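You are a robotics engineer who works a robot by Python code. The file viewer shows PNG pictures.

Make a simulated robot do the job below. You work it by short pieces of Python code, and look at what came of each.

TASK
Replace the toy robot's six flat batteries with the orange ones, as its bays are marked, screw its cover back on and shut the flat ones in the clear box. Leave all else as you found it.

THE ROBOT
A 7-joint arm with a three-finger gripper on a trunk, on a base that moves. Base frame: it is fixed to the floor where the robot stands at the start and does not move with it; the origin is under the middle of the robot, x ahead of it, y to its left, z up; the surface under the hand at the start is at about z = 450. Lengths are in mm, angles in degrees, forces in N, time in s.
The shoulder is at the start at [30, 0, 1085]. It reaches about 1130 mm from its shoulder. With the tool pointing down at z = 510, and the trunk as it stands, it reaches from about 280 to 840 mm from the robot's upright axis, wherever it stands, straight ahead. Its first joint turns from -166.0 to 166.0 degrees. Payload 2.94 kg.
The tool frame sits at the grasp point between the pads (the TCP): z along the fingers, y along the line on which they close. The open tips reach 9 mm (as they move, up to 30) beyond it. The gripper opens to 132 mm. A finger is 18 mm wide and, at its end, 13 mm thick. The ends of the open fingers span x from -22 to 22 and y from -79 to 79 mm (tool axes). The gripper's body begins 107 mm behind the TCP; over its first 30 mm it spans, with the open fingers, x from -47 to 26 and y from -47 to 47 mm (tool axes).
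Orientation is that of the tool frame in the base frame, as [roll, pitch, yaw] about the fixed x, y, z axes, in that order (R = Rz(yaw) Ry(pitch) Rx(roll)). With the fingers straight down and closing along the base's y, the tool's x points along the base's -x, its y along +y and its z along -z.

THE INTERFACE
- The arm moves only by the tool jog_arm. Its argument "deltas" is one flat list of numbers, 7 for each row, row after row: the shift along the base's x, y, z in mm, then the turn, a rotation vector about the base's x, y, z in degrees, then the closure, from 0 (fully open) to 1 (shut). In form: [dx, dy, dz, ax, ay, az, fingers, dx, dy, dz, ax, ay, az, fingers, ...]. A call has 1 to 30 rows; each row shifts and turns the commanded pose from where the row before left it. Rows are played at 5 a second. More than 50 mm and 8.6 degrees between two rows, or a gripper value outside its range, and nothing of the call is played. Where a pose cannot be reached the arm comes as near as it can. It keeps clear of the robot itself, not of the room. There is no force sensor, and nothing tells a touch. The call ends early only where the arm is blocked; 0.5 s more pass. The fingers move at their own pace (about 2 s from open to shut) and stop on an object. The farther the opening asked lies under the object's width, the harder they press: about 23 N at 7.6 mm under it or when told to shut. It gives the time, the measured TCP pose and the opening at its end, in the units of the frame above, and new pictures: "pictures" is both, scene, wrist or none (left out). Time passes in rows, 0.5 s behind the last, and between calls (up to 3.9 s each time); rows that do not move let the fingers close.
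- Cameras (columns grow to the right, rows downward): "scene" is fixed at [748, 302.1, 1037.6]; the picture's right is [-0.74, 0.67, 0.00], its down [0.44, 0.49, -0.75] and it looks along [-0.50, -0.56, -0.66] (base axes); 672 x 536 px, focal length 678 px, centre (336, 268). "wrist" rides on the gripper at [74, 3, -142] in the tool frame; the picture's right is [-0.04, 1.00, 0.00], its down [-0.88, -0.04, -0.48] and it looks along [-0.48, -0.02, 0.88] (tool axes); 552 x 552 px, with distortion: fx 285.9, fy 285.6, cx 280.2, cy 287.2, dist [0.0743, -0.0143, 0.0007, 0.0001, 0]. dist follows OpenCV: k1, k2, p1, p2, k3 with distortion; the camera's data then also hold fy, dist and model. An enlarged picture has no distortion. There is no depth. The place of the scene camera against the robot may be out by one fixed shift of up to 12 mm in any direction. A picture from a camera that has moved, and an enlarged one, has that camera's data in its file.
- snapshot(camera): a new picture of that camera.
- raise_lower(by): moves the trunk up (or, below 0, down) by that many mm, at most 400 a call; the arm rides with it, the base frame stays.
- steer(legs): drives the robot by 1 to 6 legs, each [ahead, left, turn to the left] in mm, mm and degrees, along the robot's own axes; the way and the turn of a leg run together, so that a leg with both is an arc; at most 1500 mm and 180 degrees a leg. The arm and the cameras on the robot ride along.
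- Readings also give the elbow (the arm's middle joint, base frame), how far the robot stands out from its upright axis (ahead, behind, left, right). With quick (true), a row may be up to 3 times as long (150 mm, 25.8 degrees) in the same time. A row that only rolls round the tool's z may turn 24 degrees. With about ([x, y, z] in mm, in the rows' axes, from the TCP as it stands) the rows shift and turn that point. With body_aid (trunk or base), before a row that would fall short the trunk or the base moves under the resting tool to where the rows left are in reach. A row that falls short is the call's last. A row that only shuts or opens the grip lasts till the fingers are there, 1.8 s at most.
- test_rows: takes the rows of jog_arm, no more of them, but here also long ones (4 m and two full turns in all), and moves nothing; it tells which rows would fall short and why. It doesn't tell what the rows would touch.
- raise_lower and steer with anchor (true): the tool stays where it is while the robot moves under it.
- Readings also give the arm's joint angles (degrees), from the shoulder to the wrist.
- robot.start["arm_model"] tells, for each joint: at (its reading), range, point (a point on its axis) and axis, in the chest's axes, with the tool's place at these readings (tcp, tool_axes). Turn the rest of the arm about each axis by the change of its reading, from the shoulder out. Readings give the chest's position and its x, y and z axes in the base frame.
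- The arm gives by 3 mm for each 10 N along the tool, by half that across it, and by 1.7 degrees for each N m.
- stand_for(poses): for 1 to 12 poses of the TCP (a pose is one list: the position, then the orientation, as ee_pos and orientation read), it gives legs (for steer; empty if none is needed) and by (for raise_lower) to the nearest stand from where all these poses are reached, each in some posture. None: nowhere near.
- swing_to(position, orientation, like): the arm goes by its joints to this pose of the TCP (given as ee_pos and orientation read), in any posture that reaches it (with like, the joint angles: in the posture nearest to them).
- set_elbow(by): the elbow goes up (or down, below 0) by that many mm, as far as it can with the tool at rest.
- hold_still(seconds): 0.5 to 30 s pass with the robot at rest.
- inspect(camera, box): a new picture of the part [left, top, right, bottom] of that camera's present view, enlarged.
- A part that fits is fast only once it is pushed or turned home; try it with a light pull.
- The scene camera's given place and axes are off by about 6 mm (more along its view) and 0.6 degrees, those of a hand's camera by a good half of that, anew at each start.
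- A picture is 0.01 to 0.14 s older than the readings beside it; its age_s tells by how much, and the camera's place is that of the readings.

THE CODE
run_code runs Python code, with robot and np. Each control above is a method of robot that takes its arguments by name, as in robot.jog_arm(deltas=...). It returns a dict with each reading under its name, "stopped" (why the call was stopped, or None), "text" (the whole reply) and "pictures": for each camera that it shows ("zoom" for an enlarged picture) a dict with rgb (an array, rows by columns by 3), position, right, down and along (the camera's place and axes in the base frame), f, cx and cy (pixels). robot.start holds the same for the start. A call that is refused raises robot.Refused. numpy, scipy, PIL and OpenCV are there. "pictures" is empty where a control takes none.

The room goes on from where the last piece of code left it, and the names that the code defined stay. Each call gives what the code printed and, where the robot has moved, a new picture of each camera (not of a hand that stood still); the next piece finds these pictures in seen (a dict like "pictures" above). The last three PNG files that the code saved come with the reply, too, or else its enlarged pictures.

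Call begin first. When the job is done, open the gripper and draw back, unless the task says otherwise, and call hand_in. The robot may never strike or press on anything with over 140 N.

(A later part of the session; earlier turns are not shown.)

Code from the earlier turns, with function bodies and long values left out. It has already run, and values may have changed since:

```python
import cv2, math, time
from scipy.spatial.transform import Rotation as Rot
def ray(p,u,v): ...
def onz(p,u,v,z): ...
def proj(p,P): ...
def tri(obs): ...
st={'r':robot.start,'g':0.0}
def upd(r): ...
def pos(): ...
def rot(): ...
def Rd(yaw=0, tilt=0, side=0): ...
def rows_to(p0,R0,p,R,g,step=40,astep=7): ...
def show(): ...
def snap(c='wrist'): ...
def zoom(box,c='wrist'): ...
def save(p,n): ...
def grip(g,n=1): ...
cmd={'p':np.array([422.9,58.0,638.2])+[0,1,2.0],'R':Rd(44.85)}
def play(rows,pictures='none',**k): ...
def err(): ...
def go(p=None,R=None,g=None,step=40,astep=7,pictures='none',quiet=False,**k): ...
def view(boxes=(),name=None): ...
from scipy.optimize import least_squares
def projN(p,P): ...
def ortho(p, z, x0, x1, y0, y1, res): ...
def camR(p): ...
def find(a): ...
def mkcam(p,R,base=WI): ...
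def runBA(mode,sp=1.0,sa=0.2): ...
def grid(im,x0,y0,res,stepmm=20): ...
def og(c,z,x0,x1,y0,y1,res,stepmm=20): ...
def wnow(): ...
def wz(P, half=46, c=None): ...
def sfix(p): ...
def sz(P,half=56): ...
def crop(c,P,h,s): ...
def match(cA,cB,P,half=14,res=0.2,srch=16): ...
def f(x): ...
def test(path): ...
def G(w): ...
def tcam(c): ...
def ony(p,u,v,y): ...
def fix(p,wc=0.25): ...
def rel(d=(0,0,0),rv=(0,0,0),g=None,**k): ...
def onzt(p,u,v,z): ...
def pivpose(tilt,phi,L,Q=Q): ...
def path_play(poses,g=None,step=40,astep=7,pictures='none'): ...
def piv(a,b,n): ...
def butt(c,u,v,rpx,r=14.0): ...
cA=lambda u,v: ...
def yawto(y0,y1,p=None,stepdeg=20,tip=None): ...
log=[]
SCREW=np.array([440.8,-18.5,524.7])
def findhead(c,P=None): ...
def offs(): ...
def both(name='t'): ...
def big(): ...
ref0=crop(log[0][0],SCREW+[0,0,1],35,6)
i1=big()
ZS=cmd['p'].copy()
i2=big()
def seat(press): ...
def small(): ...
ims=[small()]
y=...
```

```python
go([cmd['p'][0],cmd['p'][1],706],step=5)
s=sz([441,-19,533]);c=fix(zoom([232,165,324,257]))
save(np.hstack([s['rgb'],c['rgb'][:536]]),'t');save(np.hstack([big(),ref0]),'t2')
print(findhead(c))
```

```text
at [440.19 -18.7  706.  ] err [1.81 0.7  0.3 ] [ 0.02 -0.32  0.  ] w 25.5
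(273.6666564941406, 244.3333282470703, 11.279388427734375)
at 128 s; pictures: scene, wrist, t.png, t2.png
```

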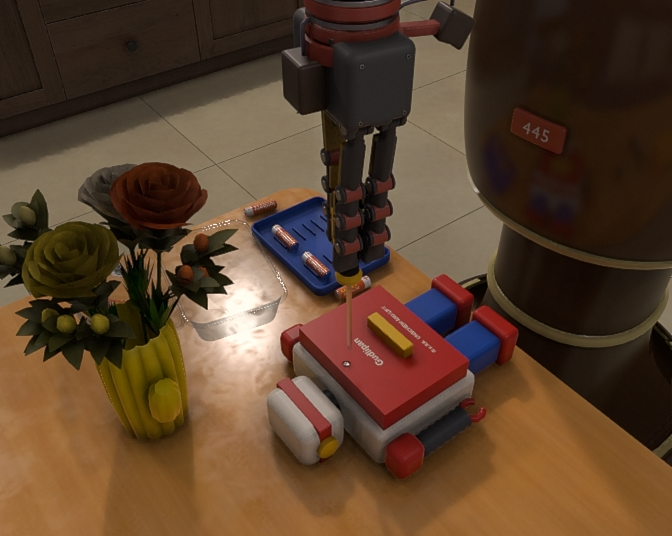

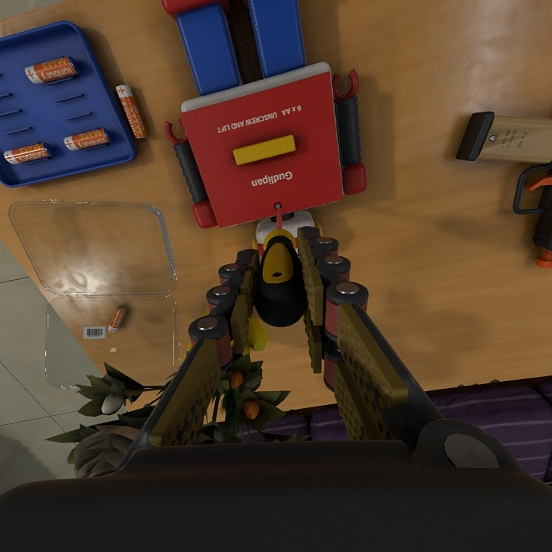

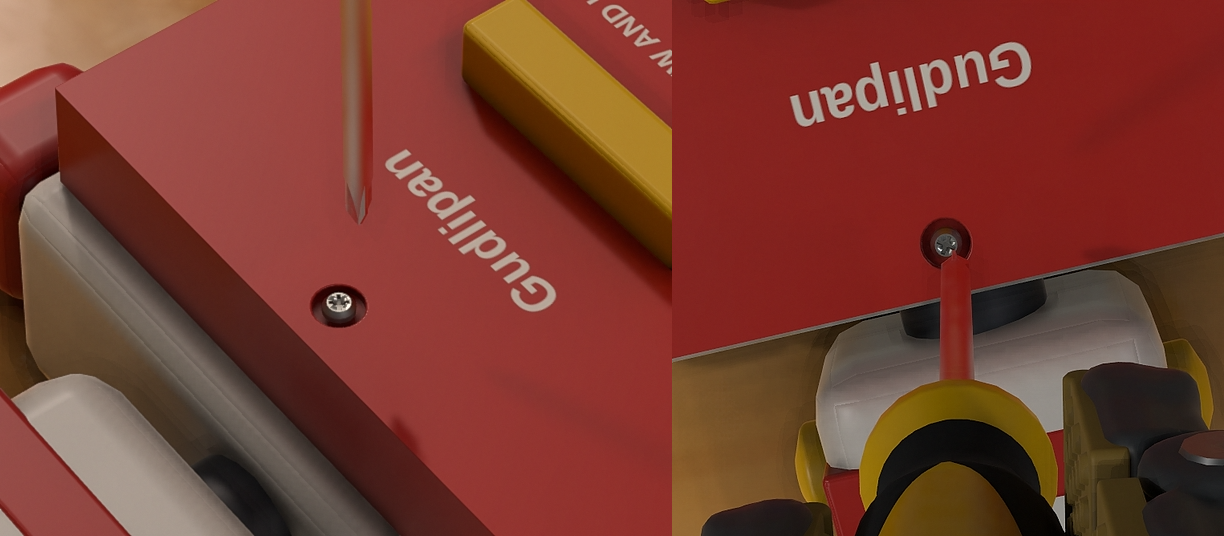

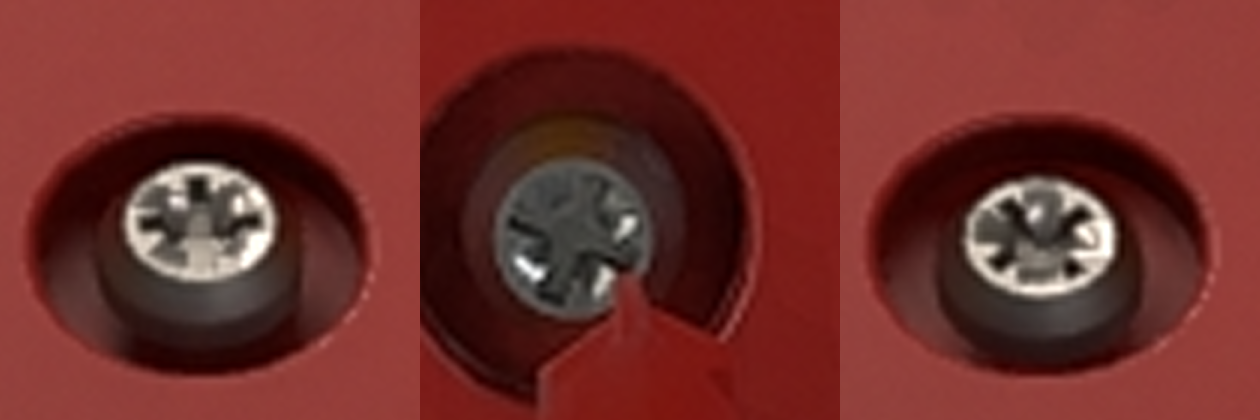

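```python
Xt,e=tri([(c,282.5,259.7),(s,361,224)]);t=c['tR'].inv().apply(Xt-c['tp']);print(t,e)
TIP=onz(tcam(c),282.5,259.7,163.2);print(TIP)
SCREW[2]=525.2
YAW={'y':-15.0}
def spin(y1,stepdeg=8,dz=0):
    y0=YAW['y'];n=int(np.ceil(abs(y1-y0)/stepdeg));t=cmd['p']+cmd['R'].apply(TIP);poses=[]
    for k in range(1,n+1):
        R=Rot.from_euler('z',(y1-y0)*k/n,degrees=True)*cmd['R'];poses.append((t+[0,0,dz*k/n]-R.apply(TIP),R))
    YAW['y']=y1;return path_play(poses,astep=8.5)
def small():
    s=sz([441,-19,530]);c=fix(zoom([232,165,324,257]))
    u,v=projN(tcam(c),TIP);M=np.array([[5,0,140-u*5],[0,5,160-v*5]],float)
    return np.vstack([crop(s,[440.8,-18.5,526.5],35,4),cv2.convertScaleAbs(cv2.warpAffine(c['rgb'],M,(280,280),flags=cv2.INTER_CUBIC),alpha=1.5)])
d,c=offs();rel([d[0],d[1],0]);
c=fix(zoom([232,165,324,257]));d,c=offs();rel([d[0]*0.8,d[1]*0.8,0]);go([*cmd['p'][:2],690],step=6)
save(both(None),'t')
```

```text
[  3.63   0.02 162.86] [0.99, 0.99]
[  2.77  -0.63 163.2 ]
   head 273.6 244.5 11.4 [440.9  -20.13 525.2 ] screw-tip [  1.23  -2.22 -19.87]
  at [441.42 -20.92 706.  ] err [0.48 0.22 1.9 ] [ 0.02 -0.32 -0.1 ] w 25.5
   head 283.8 234.8 11.4 [440.15 -19.13 525.2 ] screw-tip [  0.09   0.13 -19.82]
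  at [441.48 -20.82 706.  ] err [0.42 0.22 1.8 ] [ 0.02 -0.32  0.  ] w 25.5
  at [441.48 -20.82 690.  ] err [-0.18  2.22  0.3 ] [ 0.02 -0.32 -0.1 ] w 25.5
at 129 s; pictures: scene, wrist, t.png
```

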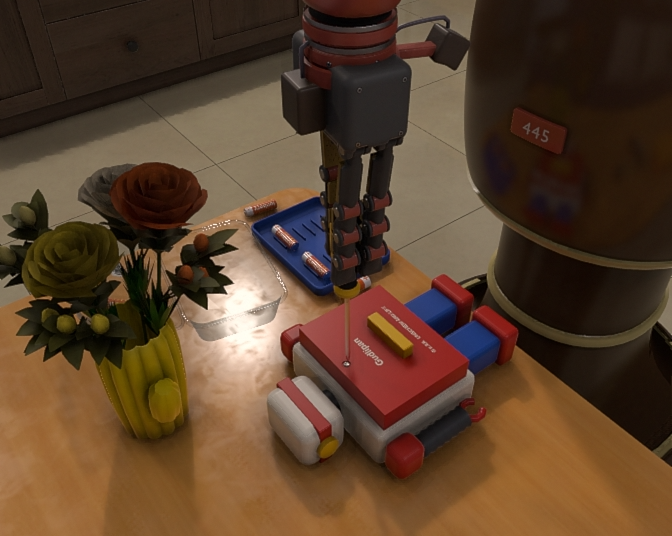

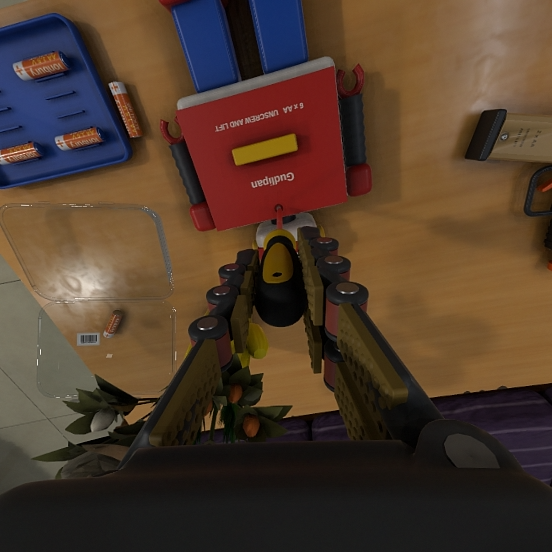

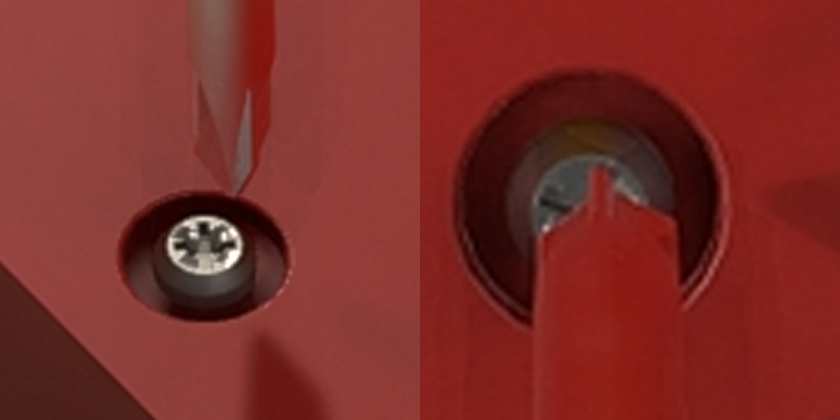

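```python
i1=both(None);upd(robot.hold_still(seconds=1.5));print(err());i2=both(None);save(np.vstack([i1,i2]),'t')
```

```text
(array([-0.48,  2.22,  0.2 ]), array([ 0.02, -0.32,  0.  ]))
at 131 s; pictures: scene, wrist, t.png
```

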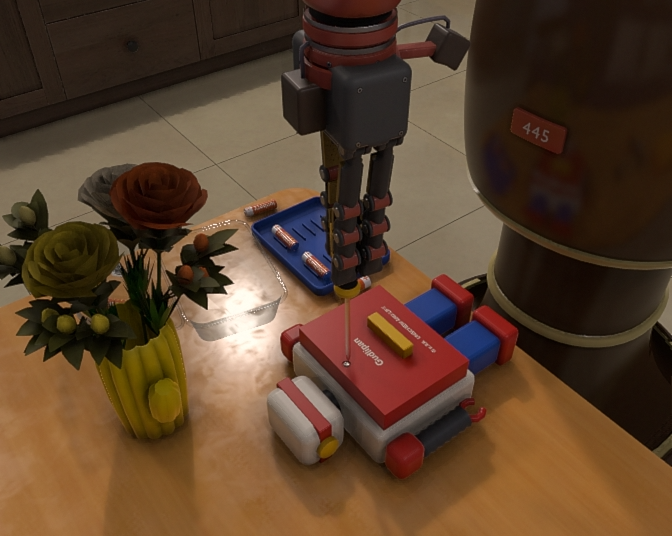

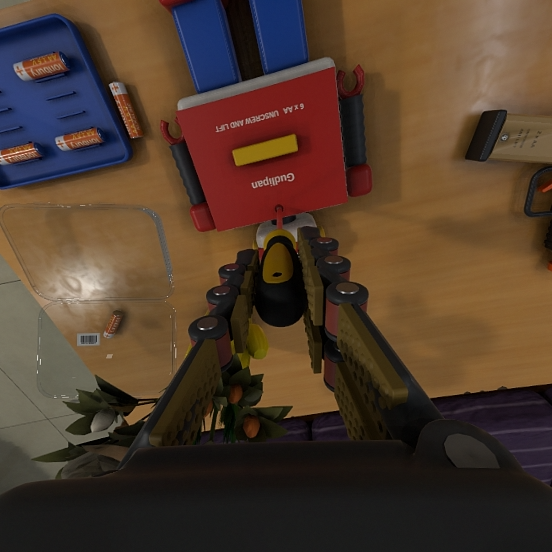

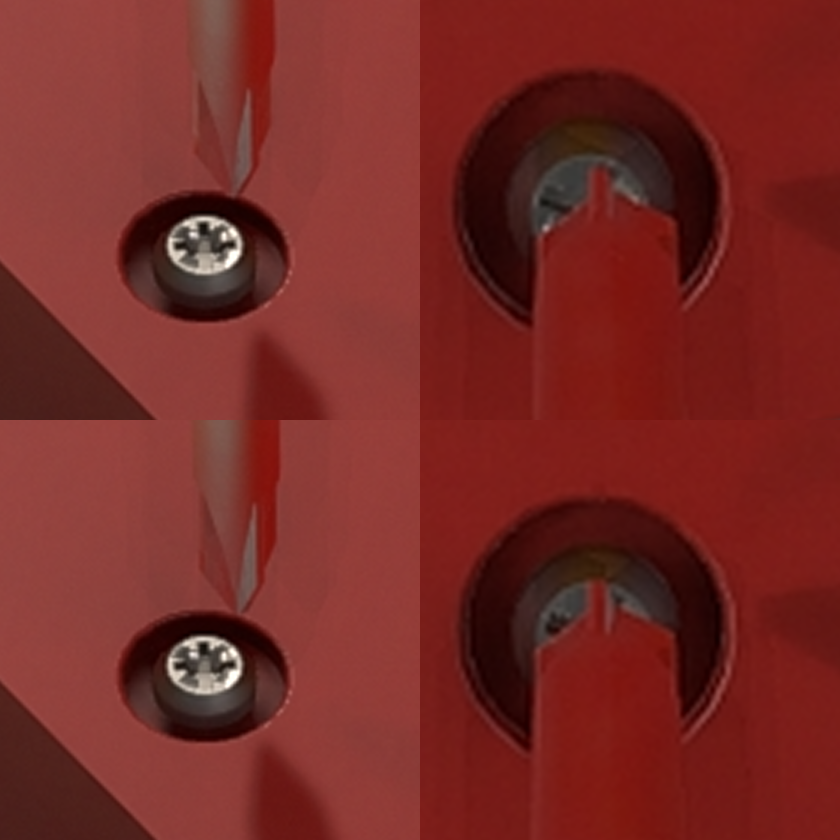

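```python
TIP=np.array([3.5,-0.5,162.6])
d=-cmd['R'].apply([1.6,0.5,0]);rel([d[0],d[1],-1.5]);i1=both(None)
go([*cmd['p'][:2],681],step=2);i2=both(None);save(np.vstack([i1,i2]),'t')
ims=[small()]
for y1 in (20,55,90,125,165):
    spin(y1);ims.append(small())
save(np.hstack(ims),'t2')
```

```text
at [442.9  -21.71 688.5 ] err [ 1.8   2.41 -0.4 ] [ 0.04 -0.22 -0.1 ] w 25.5
  at [442.9  -21.71 681.  ] err [1.4  1.51 4.2 ] [ 0.04 -0.22  0.  ] w 25.5
  at [442.51 -19.62 681.  ] err [2.79 1.32 4.4 ] [-0.09 -0.03 -0.2 ] w 25.5
  at [440.99 -18.14 681.  ] err [2.71 0.84 3.8 ] [ 0.08 -0.06 -0.1 ] w 25.5
  at [438.89 -17.79 681.  ] err [3.21 1.19 4.  ] [-0.  -0.1 -0.4] w 25.5
  at [436.97 -18.71 681.  ] err [3.63 0.81 3.5 ] [-0.02 -0.14 -0.3 ] w 25.5
  at [435.88 -20.87 681.  ] err [2.32 0.87 4.4 ] [-0.25 -0.14 -0.1 ] w 25.5
at 140 s; pictures: scene, wrist, t.png, t2.png
```

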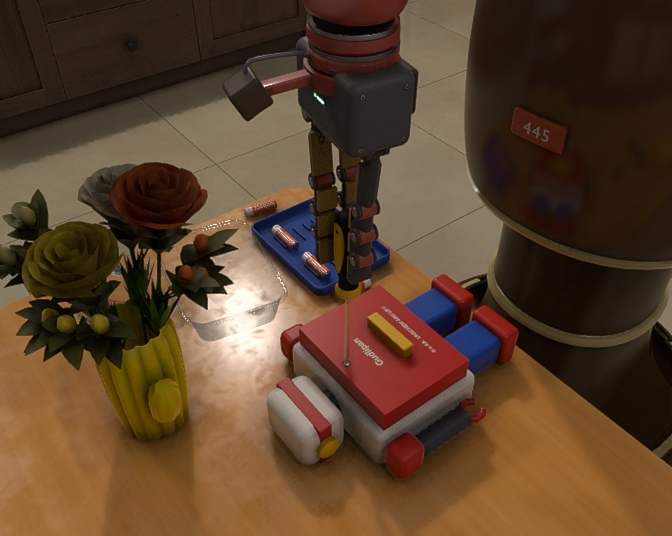

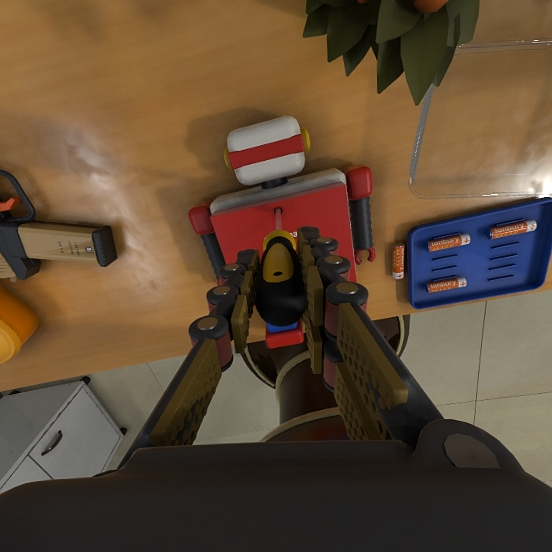

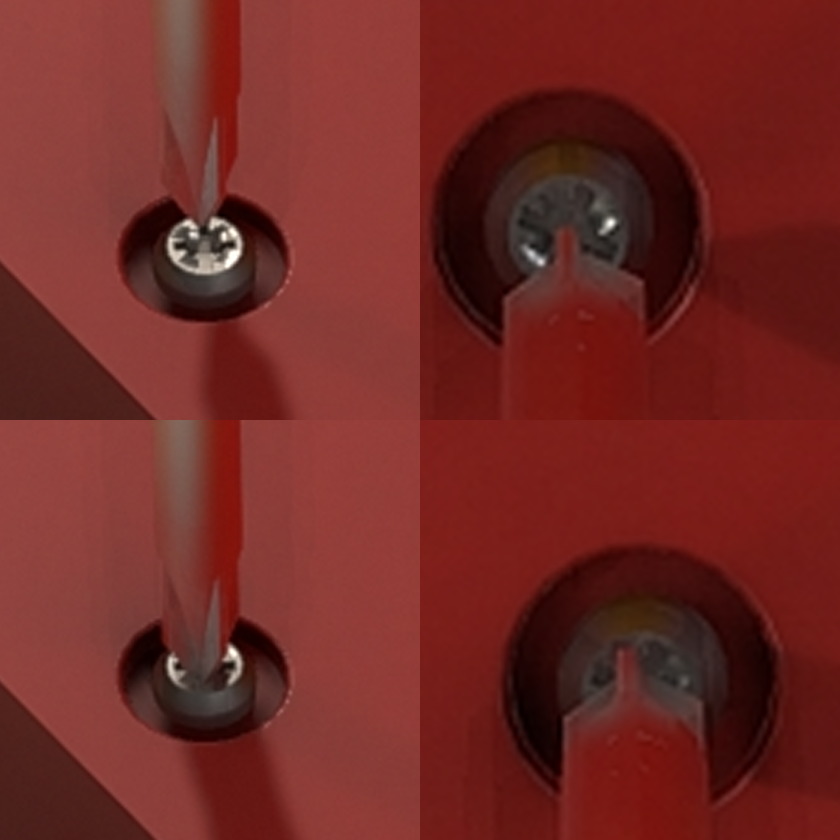

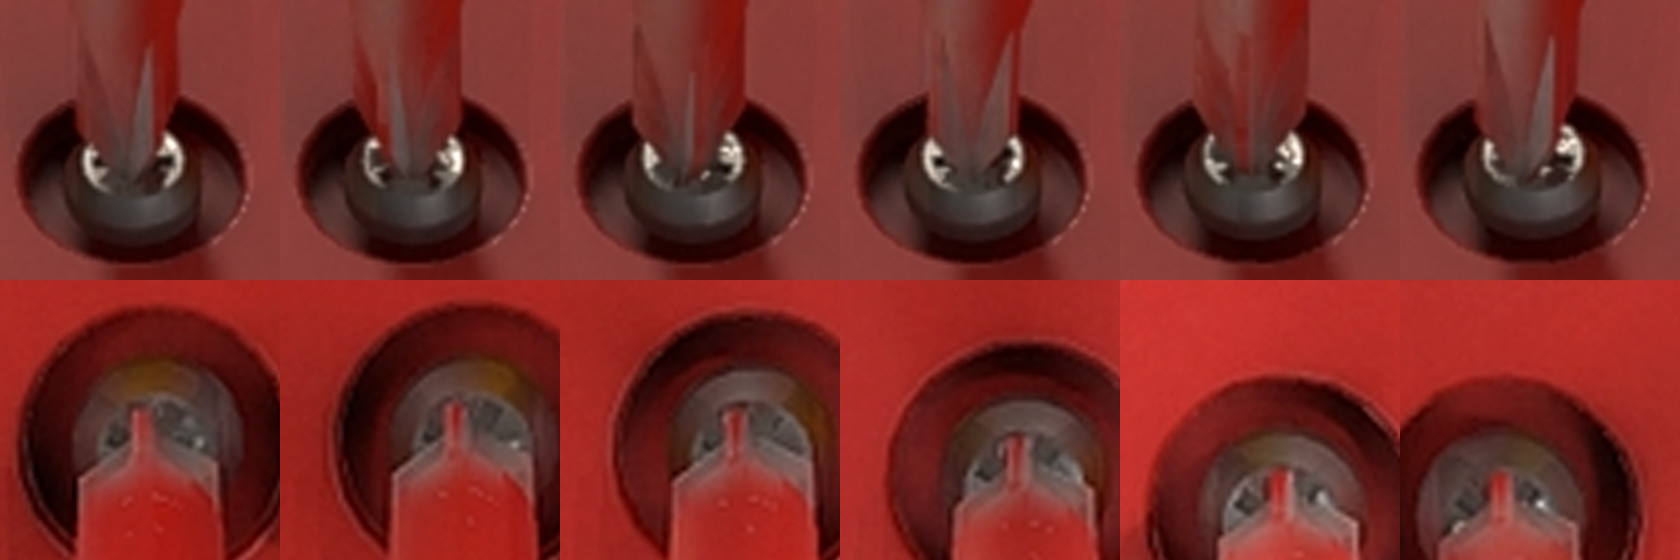

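```python
def hover_pic(name='t'):
    upd(robot.hold_still(seconds=1.0))
    s=sz([441,-19,530]);c=fix(zoom([232,165,324,257]));st['hp']=(s,c)
    a=crop(s,[440.8,-18.5,530],70,4)
    M=np.array([[4,0,280-289*4],[0,4,280-262*4]],float)
    b=cv2.convertScaleAbs(cv2.warpAffine(c['rgb'],M,(560,560),flags=cv2.INTER_CUBIC),alpha=1.4)
    save(np.hstack([a,b]),name)
def hover_calc(stip,shead,wcorner,whead,apply=True):
    # picks in the hover picture -> tip minus head; returns offset and gap
    s,c=st['hp'];u0,v0=projN(s,[440.8,-18.5,530])
    sp=lambda q:(u0+(q[0]-280)/4,v0+(q[1]-280)/4);wp=lambda q:(289+(q[0]-840)/4,262+(q[1]-280)/4)
    H=onz(s,*sp(shead),SCREW[2]);T=tcam(c)
    def f(d):
        a=projN(s,H+d)-sp(stip)
        tt=onz(T,wp(wcorner)[0],wp(wcorner)[1]+6.5,TIP[2]);hh=tt-c['tR'].inv().apply(d)
        return np.r_[a,projN(T,hh)-wp(whead)]
    r=least_squares(f,np.zeros(3));tt=onz(T,wp(wcorner)[0],wp(wcorner)[1]+6.5,TIP[2])
    print('tip-head',r.x,'res',r.fun,'TIP',tt)
    if apply: TIP[:2]=tt[:2]
    return r.x
rel([0,0,18],step=5);spin(-165);hover_pic();save(np.hstack([big(),ref0]),'t2')
```

```text
at [435.88 -20.87 699.  ] err [2.02 1.47 2.  ] [-0.24  0.27 -0.1 ] w 24.9
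  at [436.14 -22.68 699.  ] err [1.76 1.48 1.8 ] [-0.08  0.29 -0.1 ] w 24.9
at 152 s; pictures: scene, wrist, t.png, t2.png
```

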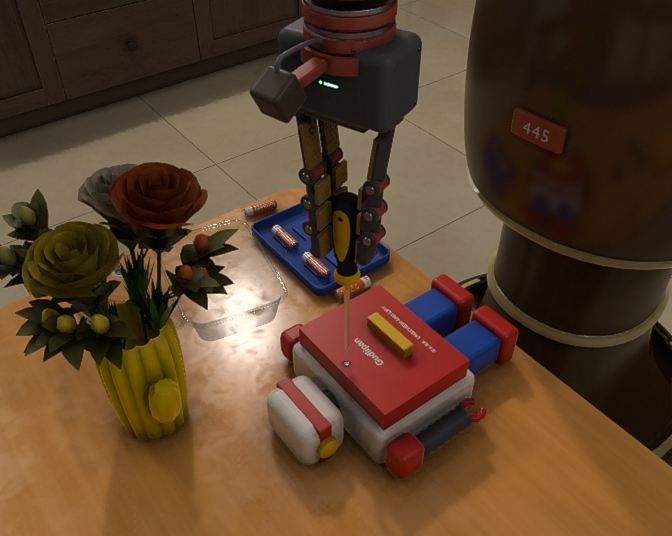

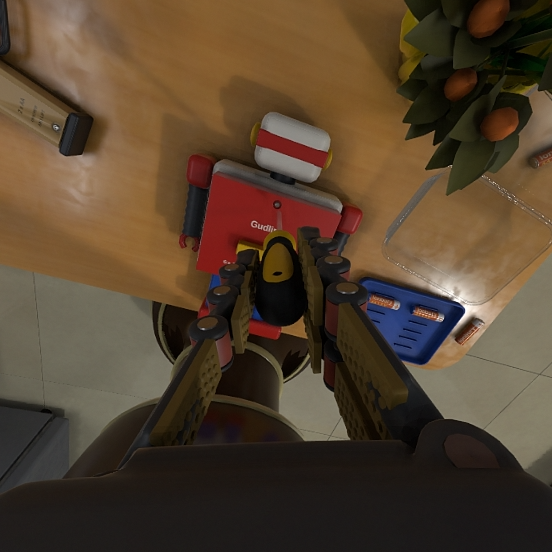

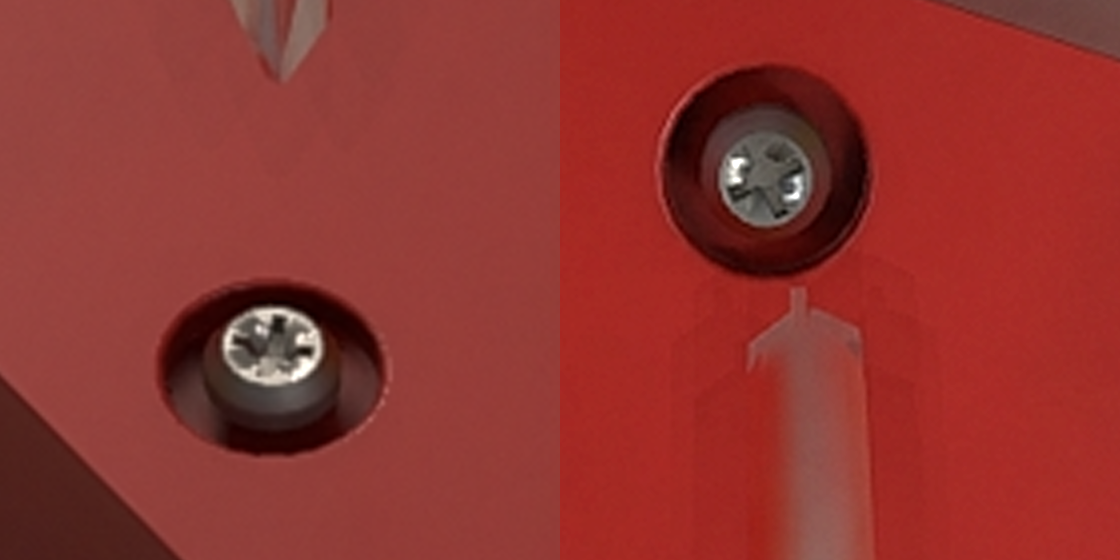

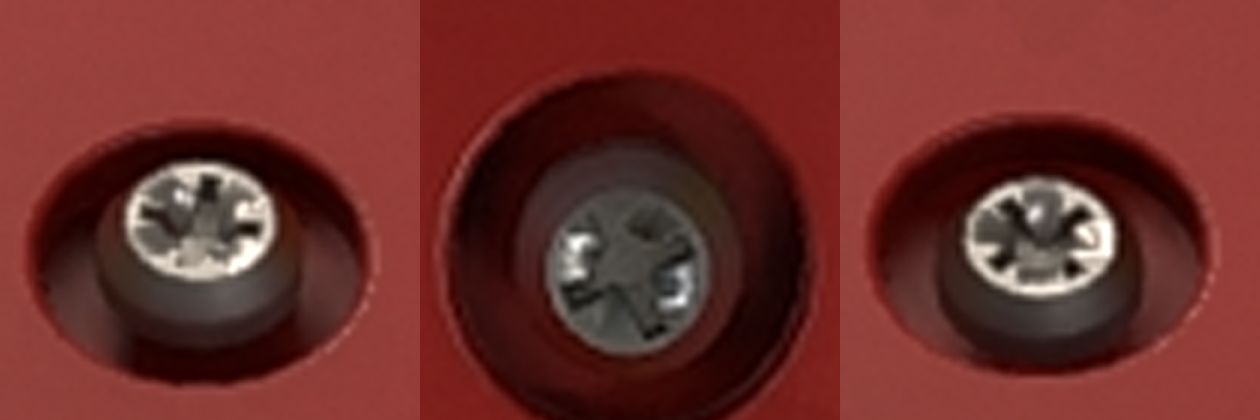

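```python
SCREW[2]=525.6
d=hover_calc((281,85),(273,345),(798,288),(765,179));s,c=st['hp']
L=c['tp'][2]-SCREW[2]-d[2];print('tip length',L);TIP[2]=L
d=hover_calc((281,85),(273,345),(798,288),(765,179))
rel([-d[0],-d[1],-(d[2]-3)],step=5);hover_pic();save(sz(cmd['p'],70),'s')
```

```text
tip-head [-2.48 -2.27 12.92] res [ 0.66 -0.16 -0.51  0.51] TIP [  1.06  -1.41 162.6 ]
tip length 161.75209963299878
tip-head [-2.46 -2.26 12.94] res [ 0.64 -0.15 -0.49  0.49] TIP [  1.26  -1.4  161.75]
  at [438.6  -20.42 689.06] err [0.7  0.32 1.04] [-0.24  0.14 -0.2 ] w 24.9
at 154 s; pictures: scene, wrist, t.png, s.png
```

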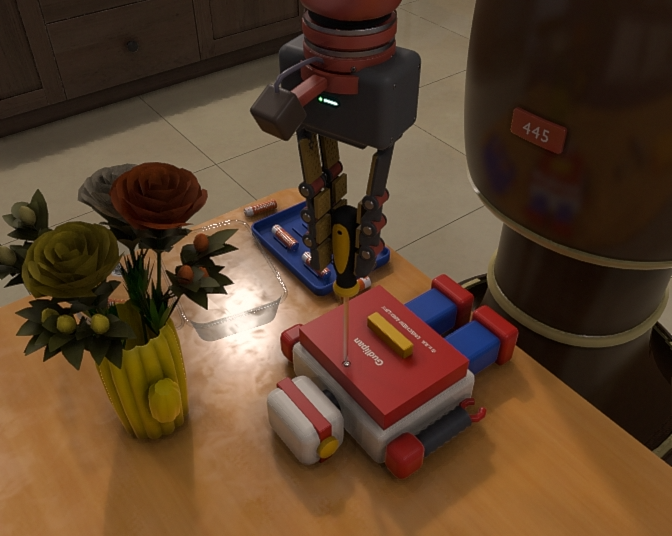

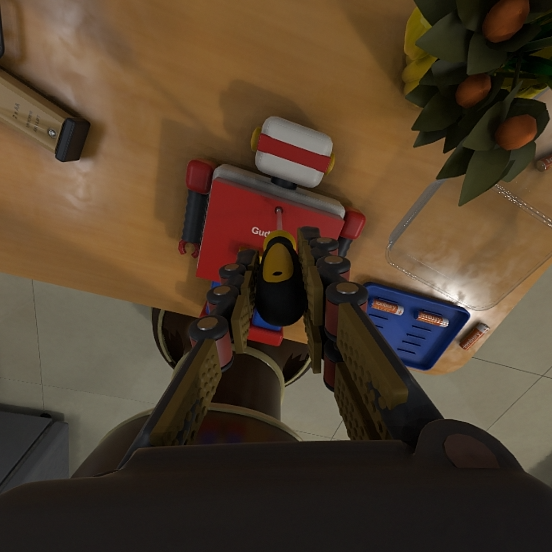

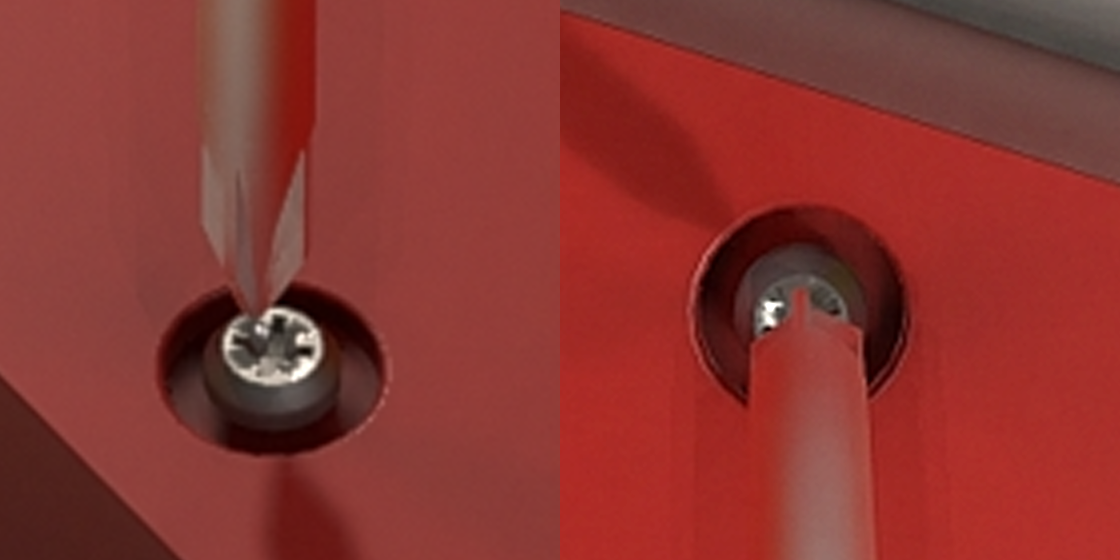

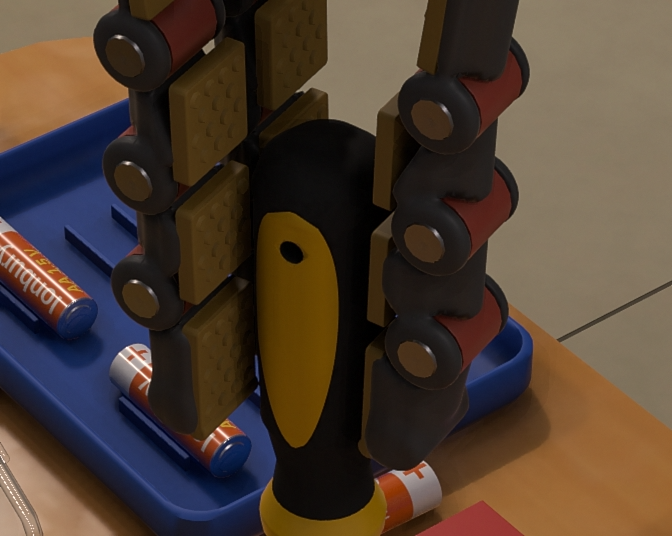

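```python
rel([-0.4,0.3,0],quiet=True);go([*cmd['p'][:2],681],step=2)
ims=[small()]
for y1 in (-100,-35,30,95,165):
    spin(y1);ims.append(small())
save(np.hstack(ims),'t2')
rel([0,0,16],step=5);spin(-165);hover_pic()
```

```text
at [438.2  -20.12 681.  ] err [0.8  0.42 3.9 ] [-0.15  0.17 -0.1 ] w 24.9
  at [440.21 -19.93 681.  ] err [-0.21 -0.37  4.1 ] [-0.49  0.09 -0.4 ] w 24.9
  at [440.88 -18.02 681.  ] err [1.62 0.42 4.1 ] [-0.21  0.39 -0.5 ] w 24.9
  at [439.44 -16.61 681.  ] err [3.06 0.61 4.7 ] [-0.14  0.04 -0.4 ] w 24.9
  at [437.55 -17.32 681.  ] err [3.25 1.62 4.6 ] [-0.12  0.29 -0.6 ] w 24.9
  at [437.48 -19.47 681.  ] err [0.52 0.87 5.3 ] [-0.11 -0.39 -0.5 ] w 24.9
  at [437.48 -19.47 697.  ] err [2.12 0.77 1.1 ] [-0.29  0.08 -0.4 ] w 24.9
  at [438.2  -20.12 697.  ] err [1.8  1.22 1.4 ] [-0.27  0.24 -0.3 ] w 24.9
at 178 s; pictures: scene, wrist, t2.png, t.png
```

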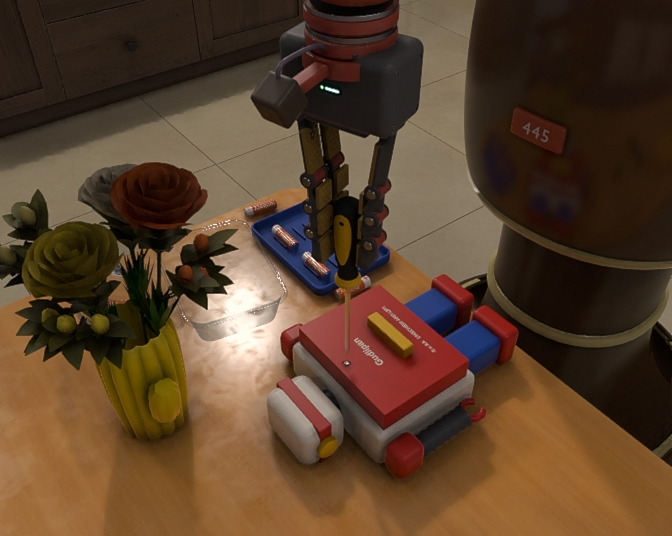

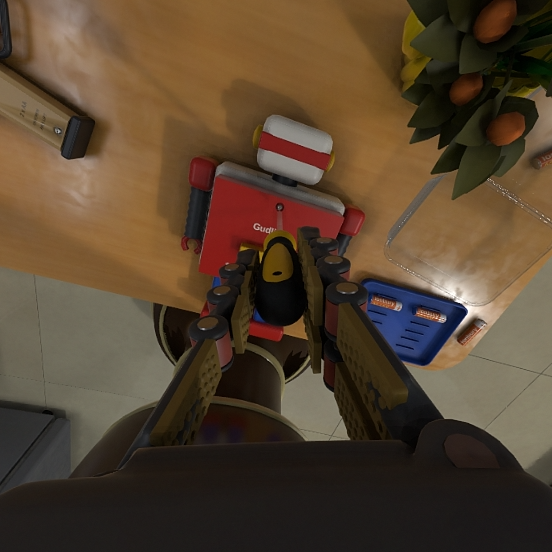

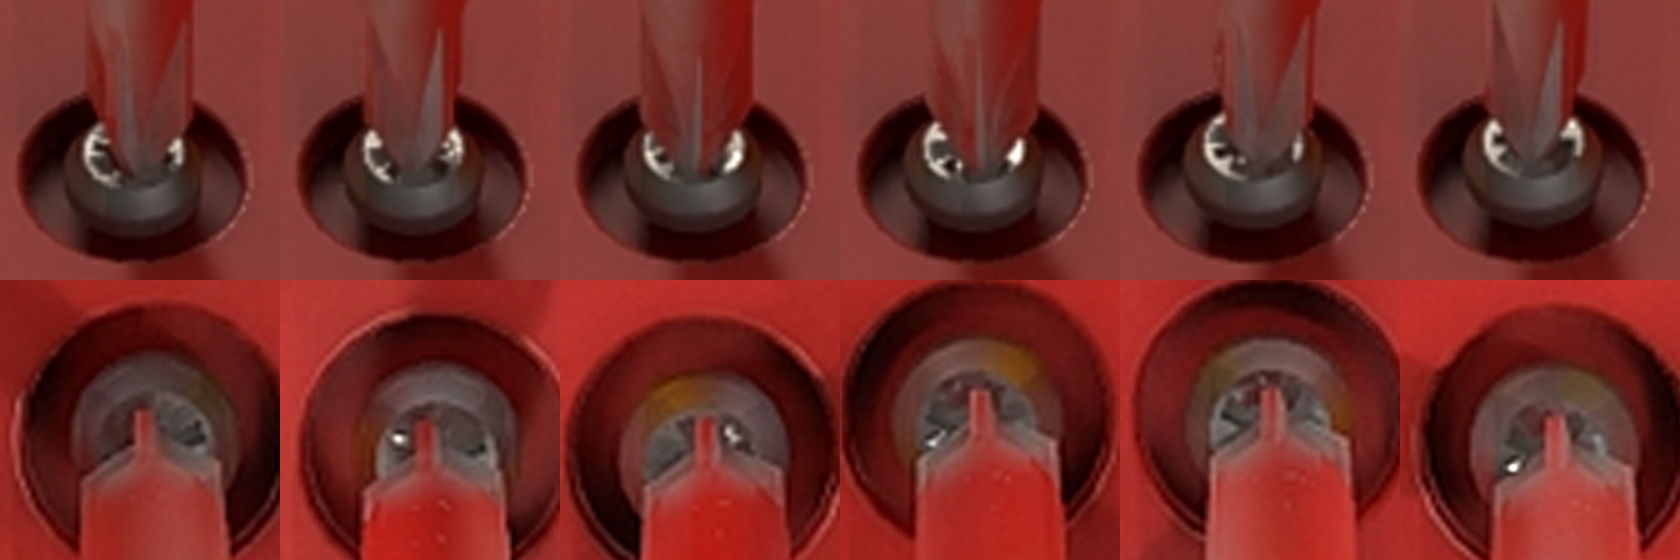

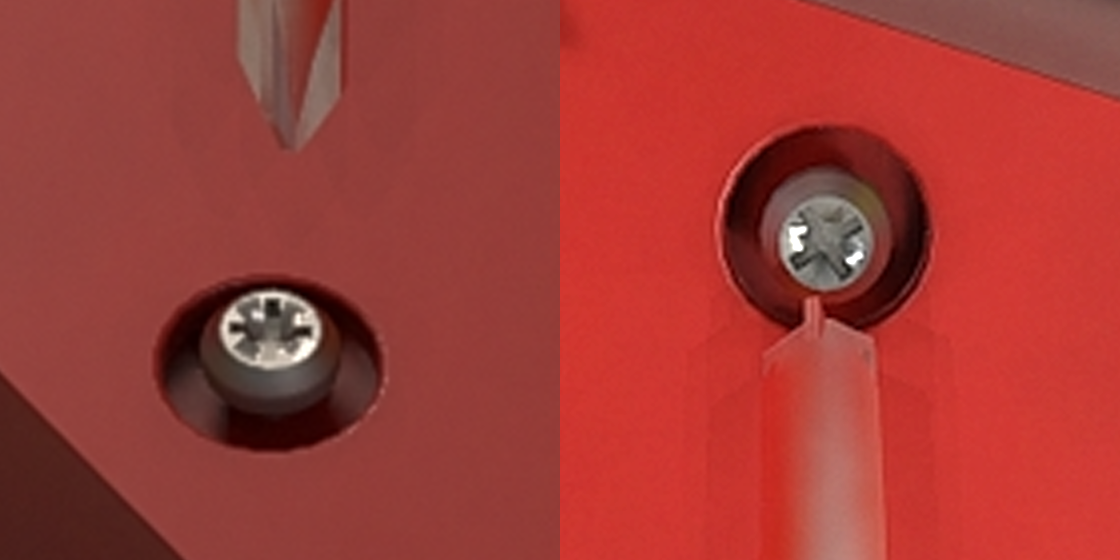

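```python
SCREW[2]=526.3
d=hover_calc((289,152),(270,329),(812,297),(826,243))
rel([-d[0],-d[1],-(d[2]-3)],step=5);upd(robot.hold_still(seconds=0.5));i0=small();go([*cmd['p'][:2],681.7],step=2)
ims=[i0,small()]
for y1 in (-80,0,80,165):
    spin(y1);ims.append(small())
save(np.hstack(ims),'t2')
rel([0,0,16],step=5);spin(-165);hover_pic()
```

```text
tip-head [-0.86  0.3  11.06] res [ 0.96 -0.23 -0.73  0.74] TIP [  0.84  -0.8  161.75]
  at [439.07 -20.42 688.94] err [ 0.43  1.22 -0.04] [-0.2   0.36 -0.1 ] w 24.9
  at [439.07 -20.42 681.7 ] err [1.23 1.22 3.6 ] [-0.08  0.29 -0.1 ] w 24.9
  at [440.6  -20.11 681.7 ] err [1.1  2.31 4.5 ] [-0.39 -0.07 -0.6 ] w 24.9
  at [440.5  -18.63 681.7 ] err [0.7  0.83 3.8 ] [-0.3 -0.1 -0.5] w 24.9
  at [439.02 -18.46 681.7 ] err [2.68 0.56 3.7 ] [ 0.02  0.1  -0.8 ] w 24.9
  at [438.65 -19.98 681.7 ] err [0.75 1.48 4.  ] [-0.2  -0.36 -0.5 ] w 24.9
  at [438.65 -19.98 697.7 ] err [1.05 0.78 1.2 ] [-0.29  0.08 -0.6 ] w 24.9
  at [439.07 -20.42 697.7 ] err [1.93 3.62 1.1 ] [-0.17  0.26 -0.3 ] w 24.9
at 202 s; pictures: scene, wrist, t2.png, t.png
```

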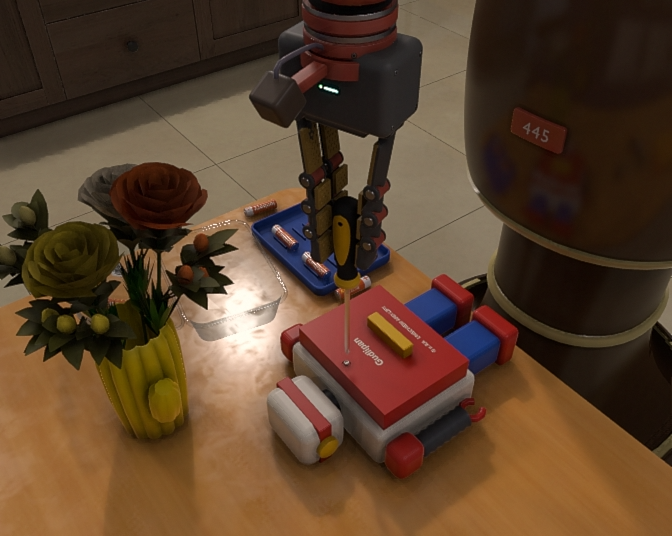

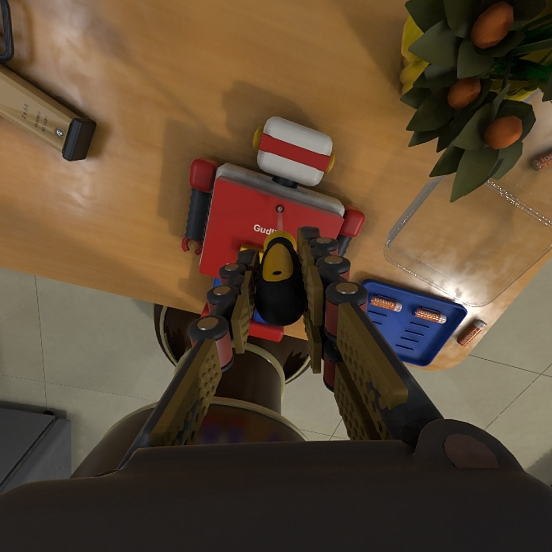

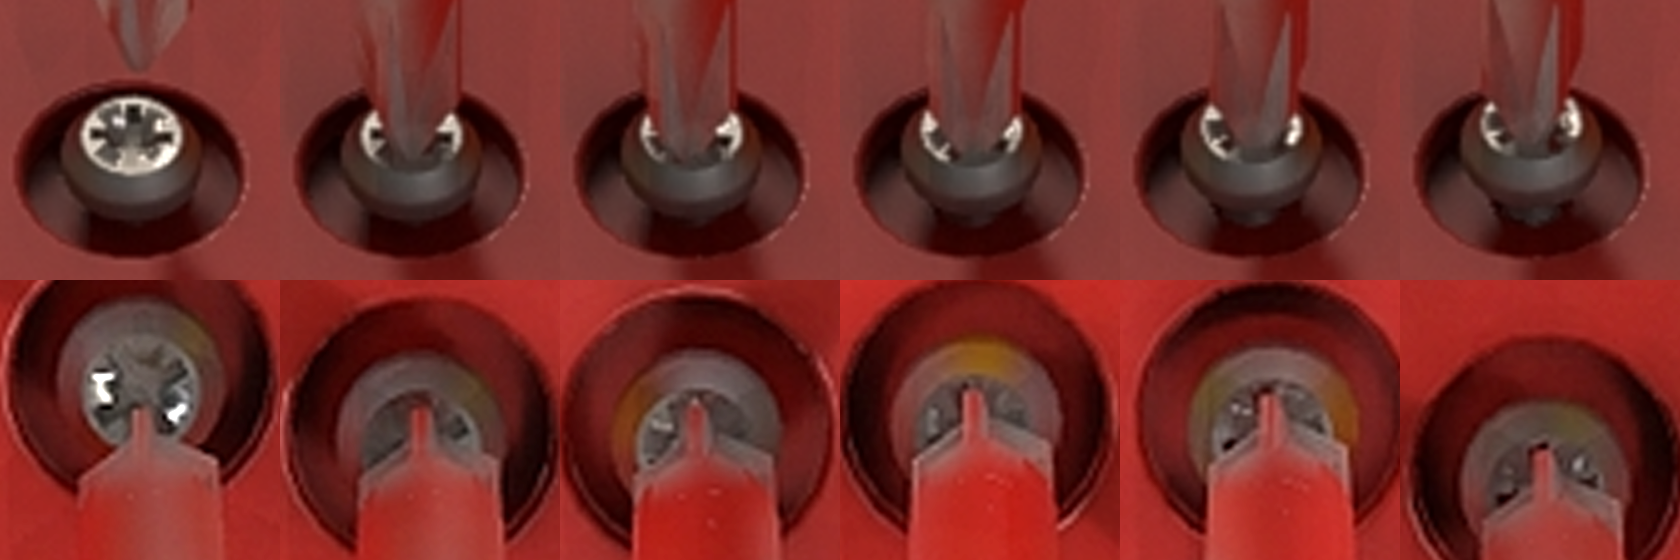

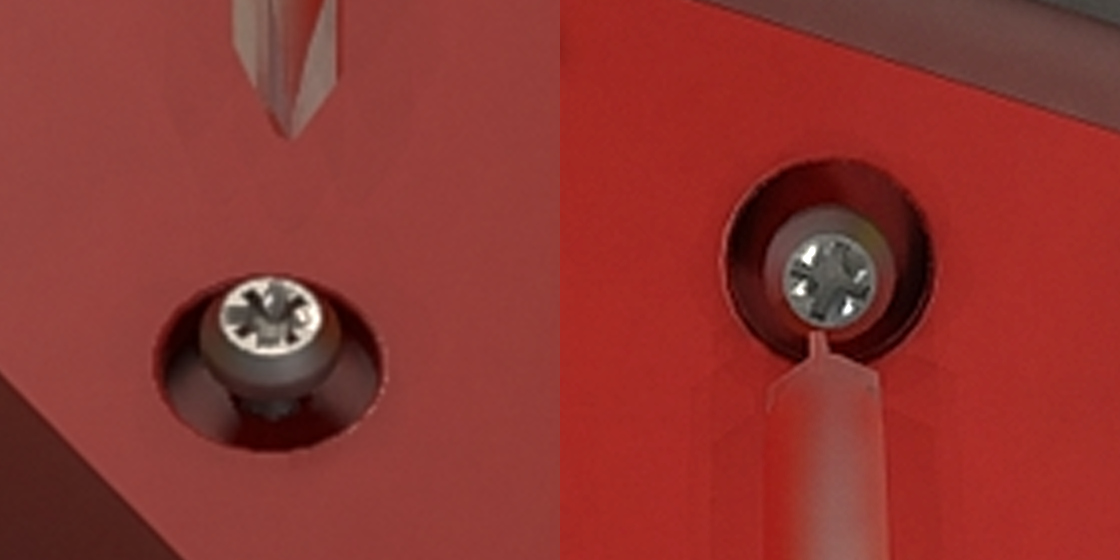

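```python
def stroke(d,zpress,ys,back,dz=0):
    rel([-d[0],-d[1],-(d[2]-3)],step=5,quiet=True);upd(robot.hold_still(seconds=0.5));i0=small();go([*cmd['p'][:2],zpress],step=2)
    ims=[i0,small()]
    for y1 in ys:
        spin(y1,dz=dz/len(ys));ims.append(small())
    save(np.hstack(ims),'t2')
    rel([0,0,16],step=5,quiet=True)
    if back is not None: spin(back)
    hover_pic()
SCREW[2]=527.1
d=hover_calc((289,141),(270,316),(819,332),(830,281))
stroke(d,682.3,(-80,0,80,165),-165)
```

```text
tip-head [-0.81  0.23 10.86] res [ 0.46 -0.11 -0.35  0.36] TIP [ -0.71  -0.57 161.75]
  at [439.88 -20.64 682.3 ] err [1.32 0.74 4.2 ] [-0.03  0.1  -0.1 ] w 24.9
  at [439.48 -19.48 682.3 ] err [1.72 1.28 4.3 ] [-0.38 -0.17 -0.8 ] w 24.9
  at [438.34 -19.71 682.3 ] err [3.26 1.11 4.5 ] [-0.3 -0.2 -0.2] w 24.9
  at [438.37 -20.88 682.3 ] err [2.93 2.18 4.7 ] [-0.02 -0.1  -0.6 ] w 24.9
  at [439.59 -21.01 682.3 ] err [1.71 1.31 4.7 ] [-0.32 -0.02 -0.5 ] w 24.9
  at [439.88 -20.64 698.3 ] err [2.32 1.34 1.1 ] [-0.3   0.34 -0.4 ] w 24.9
at 227 s; pictures: scene, wrist, t2.png, t.png
```

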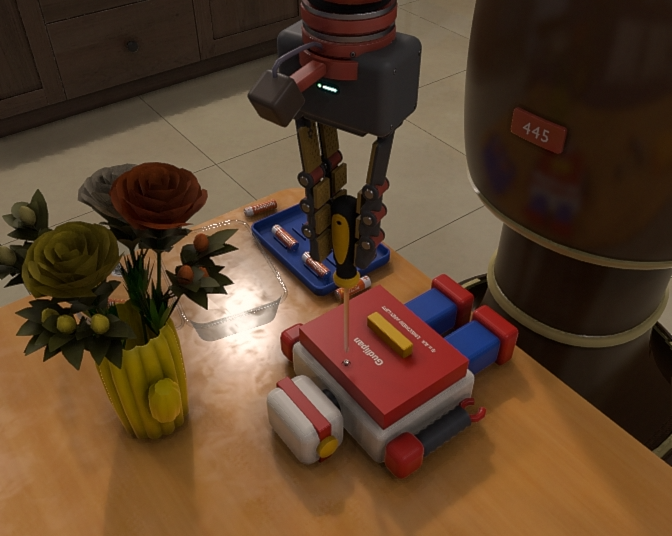

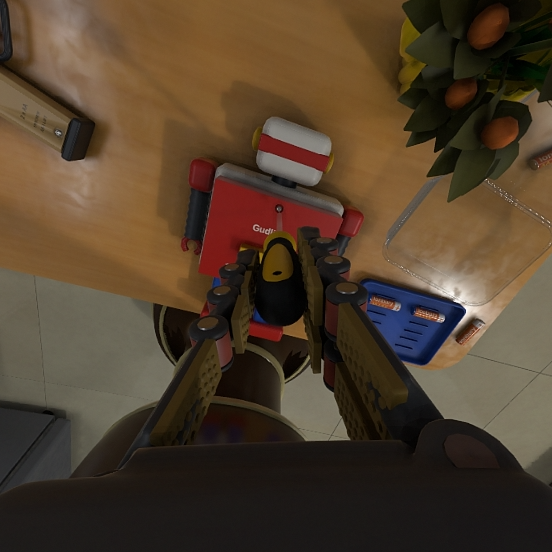

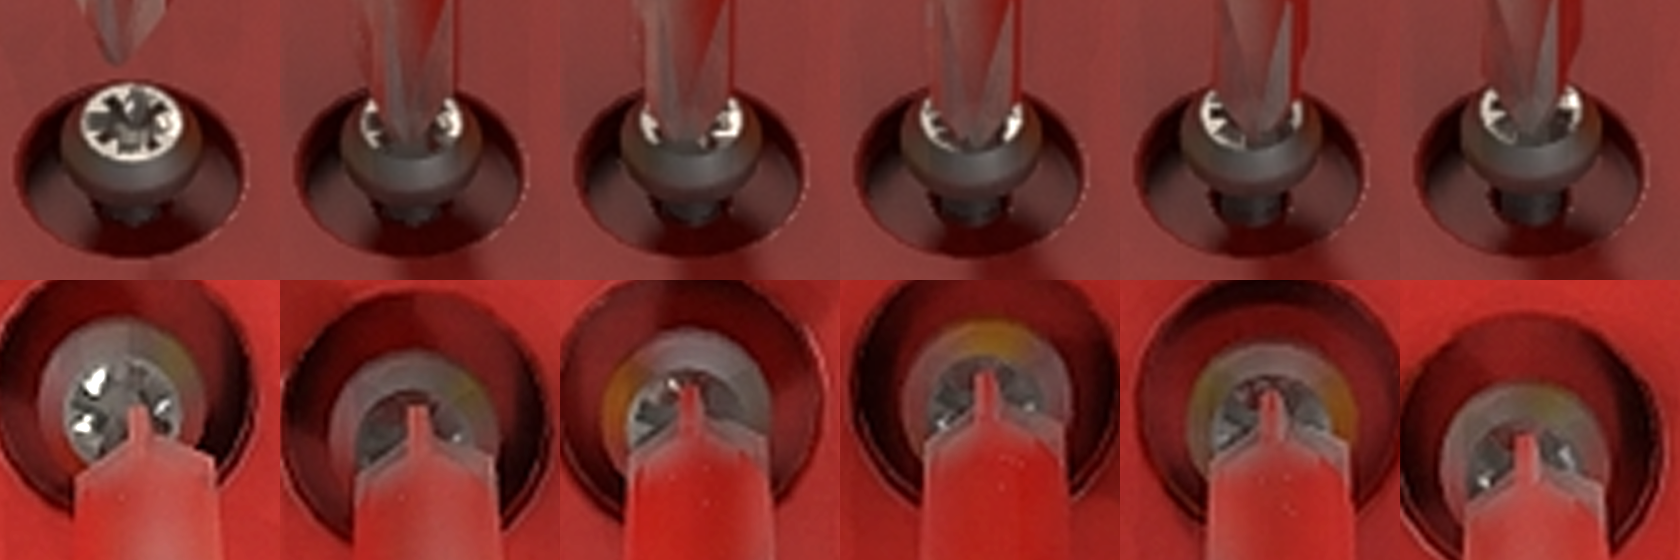

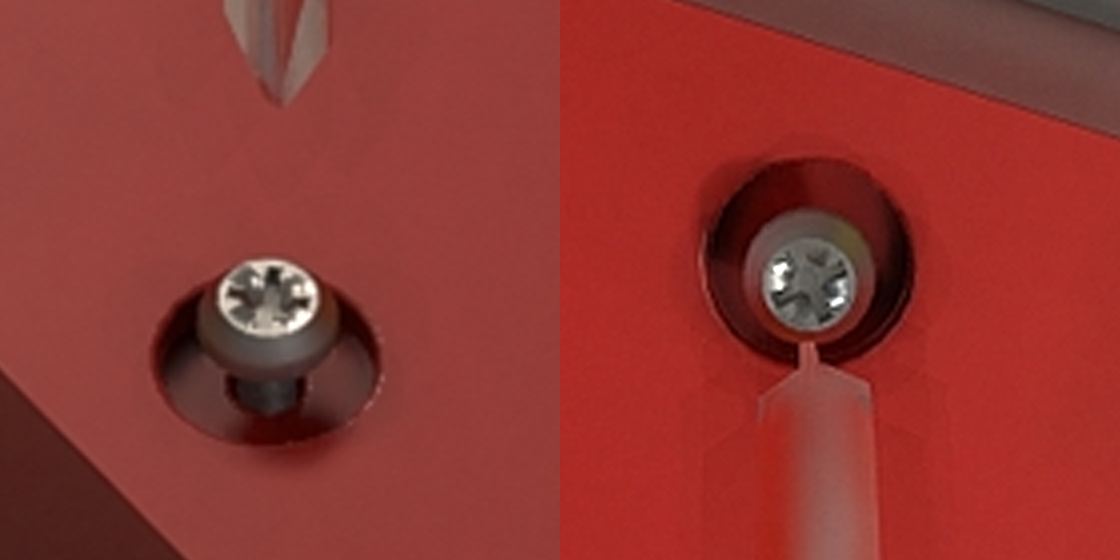

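```python
SCREW[2]=528.2
d=hover_calc((281,107),(268,298),(808,343),(809,284))
stroke(d,683.0,(-100,-35,30,100),None)
```

```text
tip-head [-0.91 -0.26 11.37] res [ 0.49 -0.12 -0.38  0.39] TIP [ -1.17  -1.07 161.75]
  at [440.79 -20.38 683.  ] err [1.31 1.38 3.1 ] [-0.15  0.58 -0.7 ] w 24.9
  at [440.64 -18.68 683.  ] err [1.46 2.18 4.3 ] [-0.42  0.48 -0.8 ] w 24.9
  at [439.04 -18.1  683.  ] err [2.76 1.   3.8 ] [-0.23  0.53 -0.8 ] w 24.9
  at [437.83 -19.3  683.  ] err [2.67 0.9  4.2 ] [ 0.09  0.05 -0.4 ] w 24.9
  at [438.53 -20.99 683.  ] err [1.77 0.89 4.  ] [-0.03  0.2  -0.5 ] w 24.9
at 240 s; pictures: scene, wrist, t2.png, t.png
```

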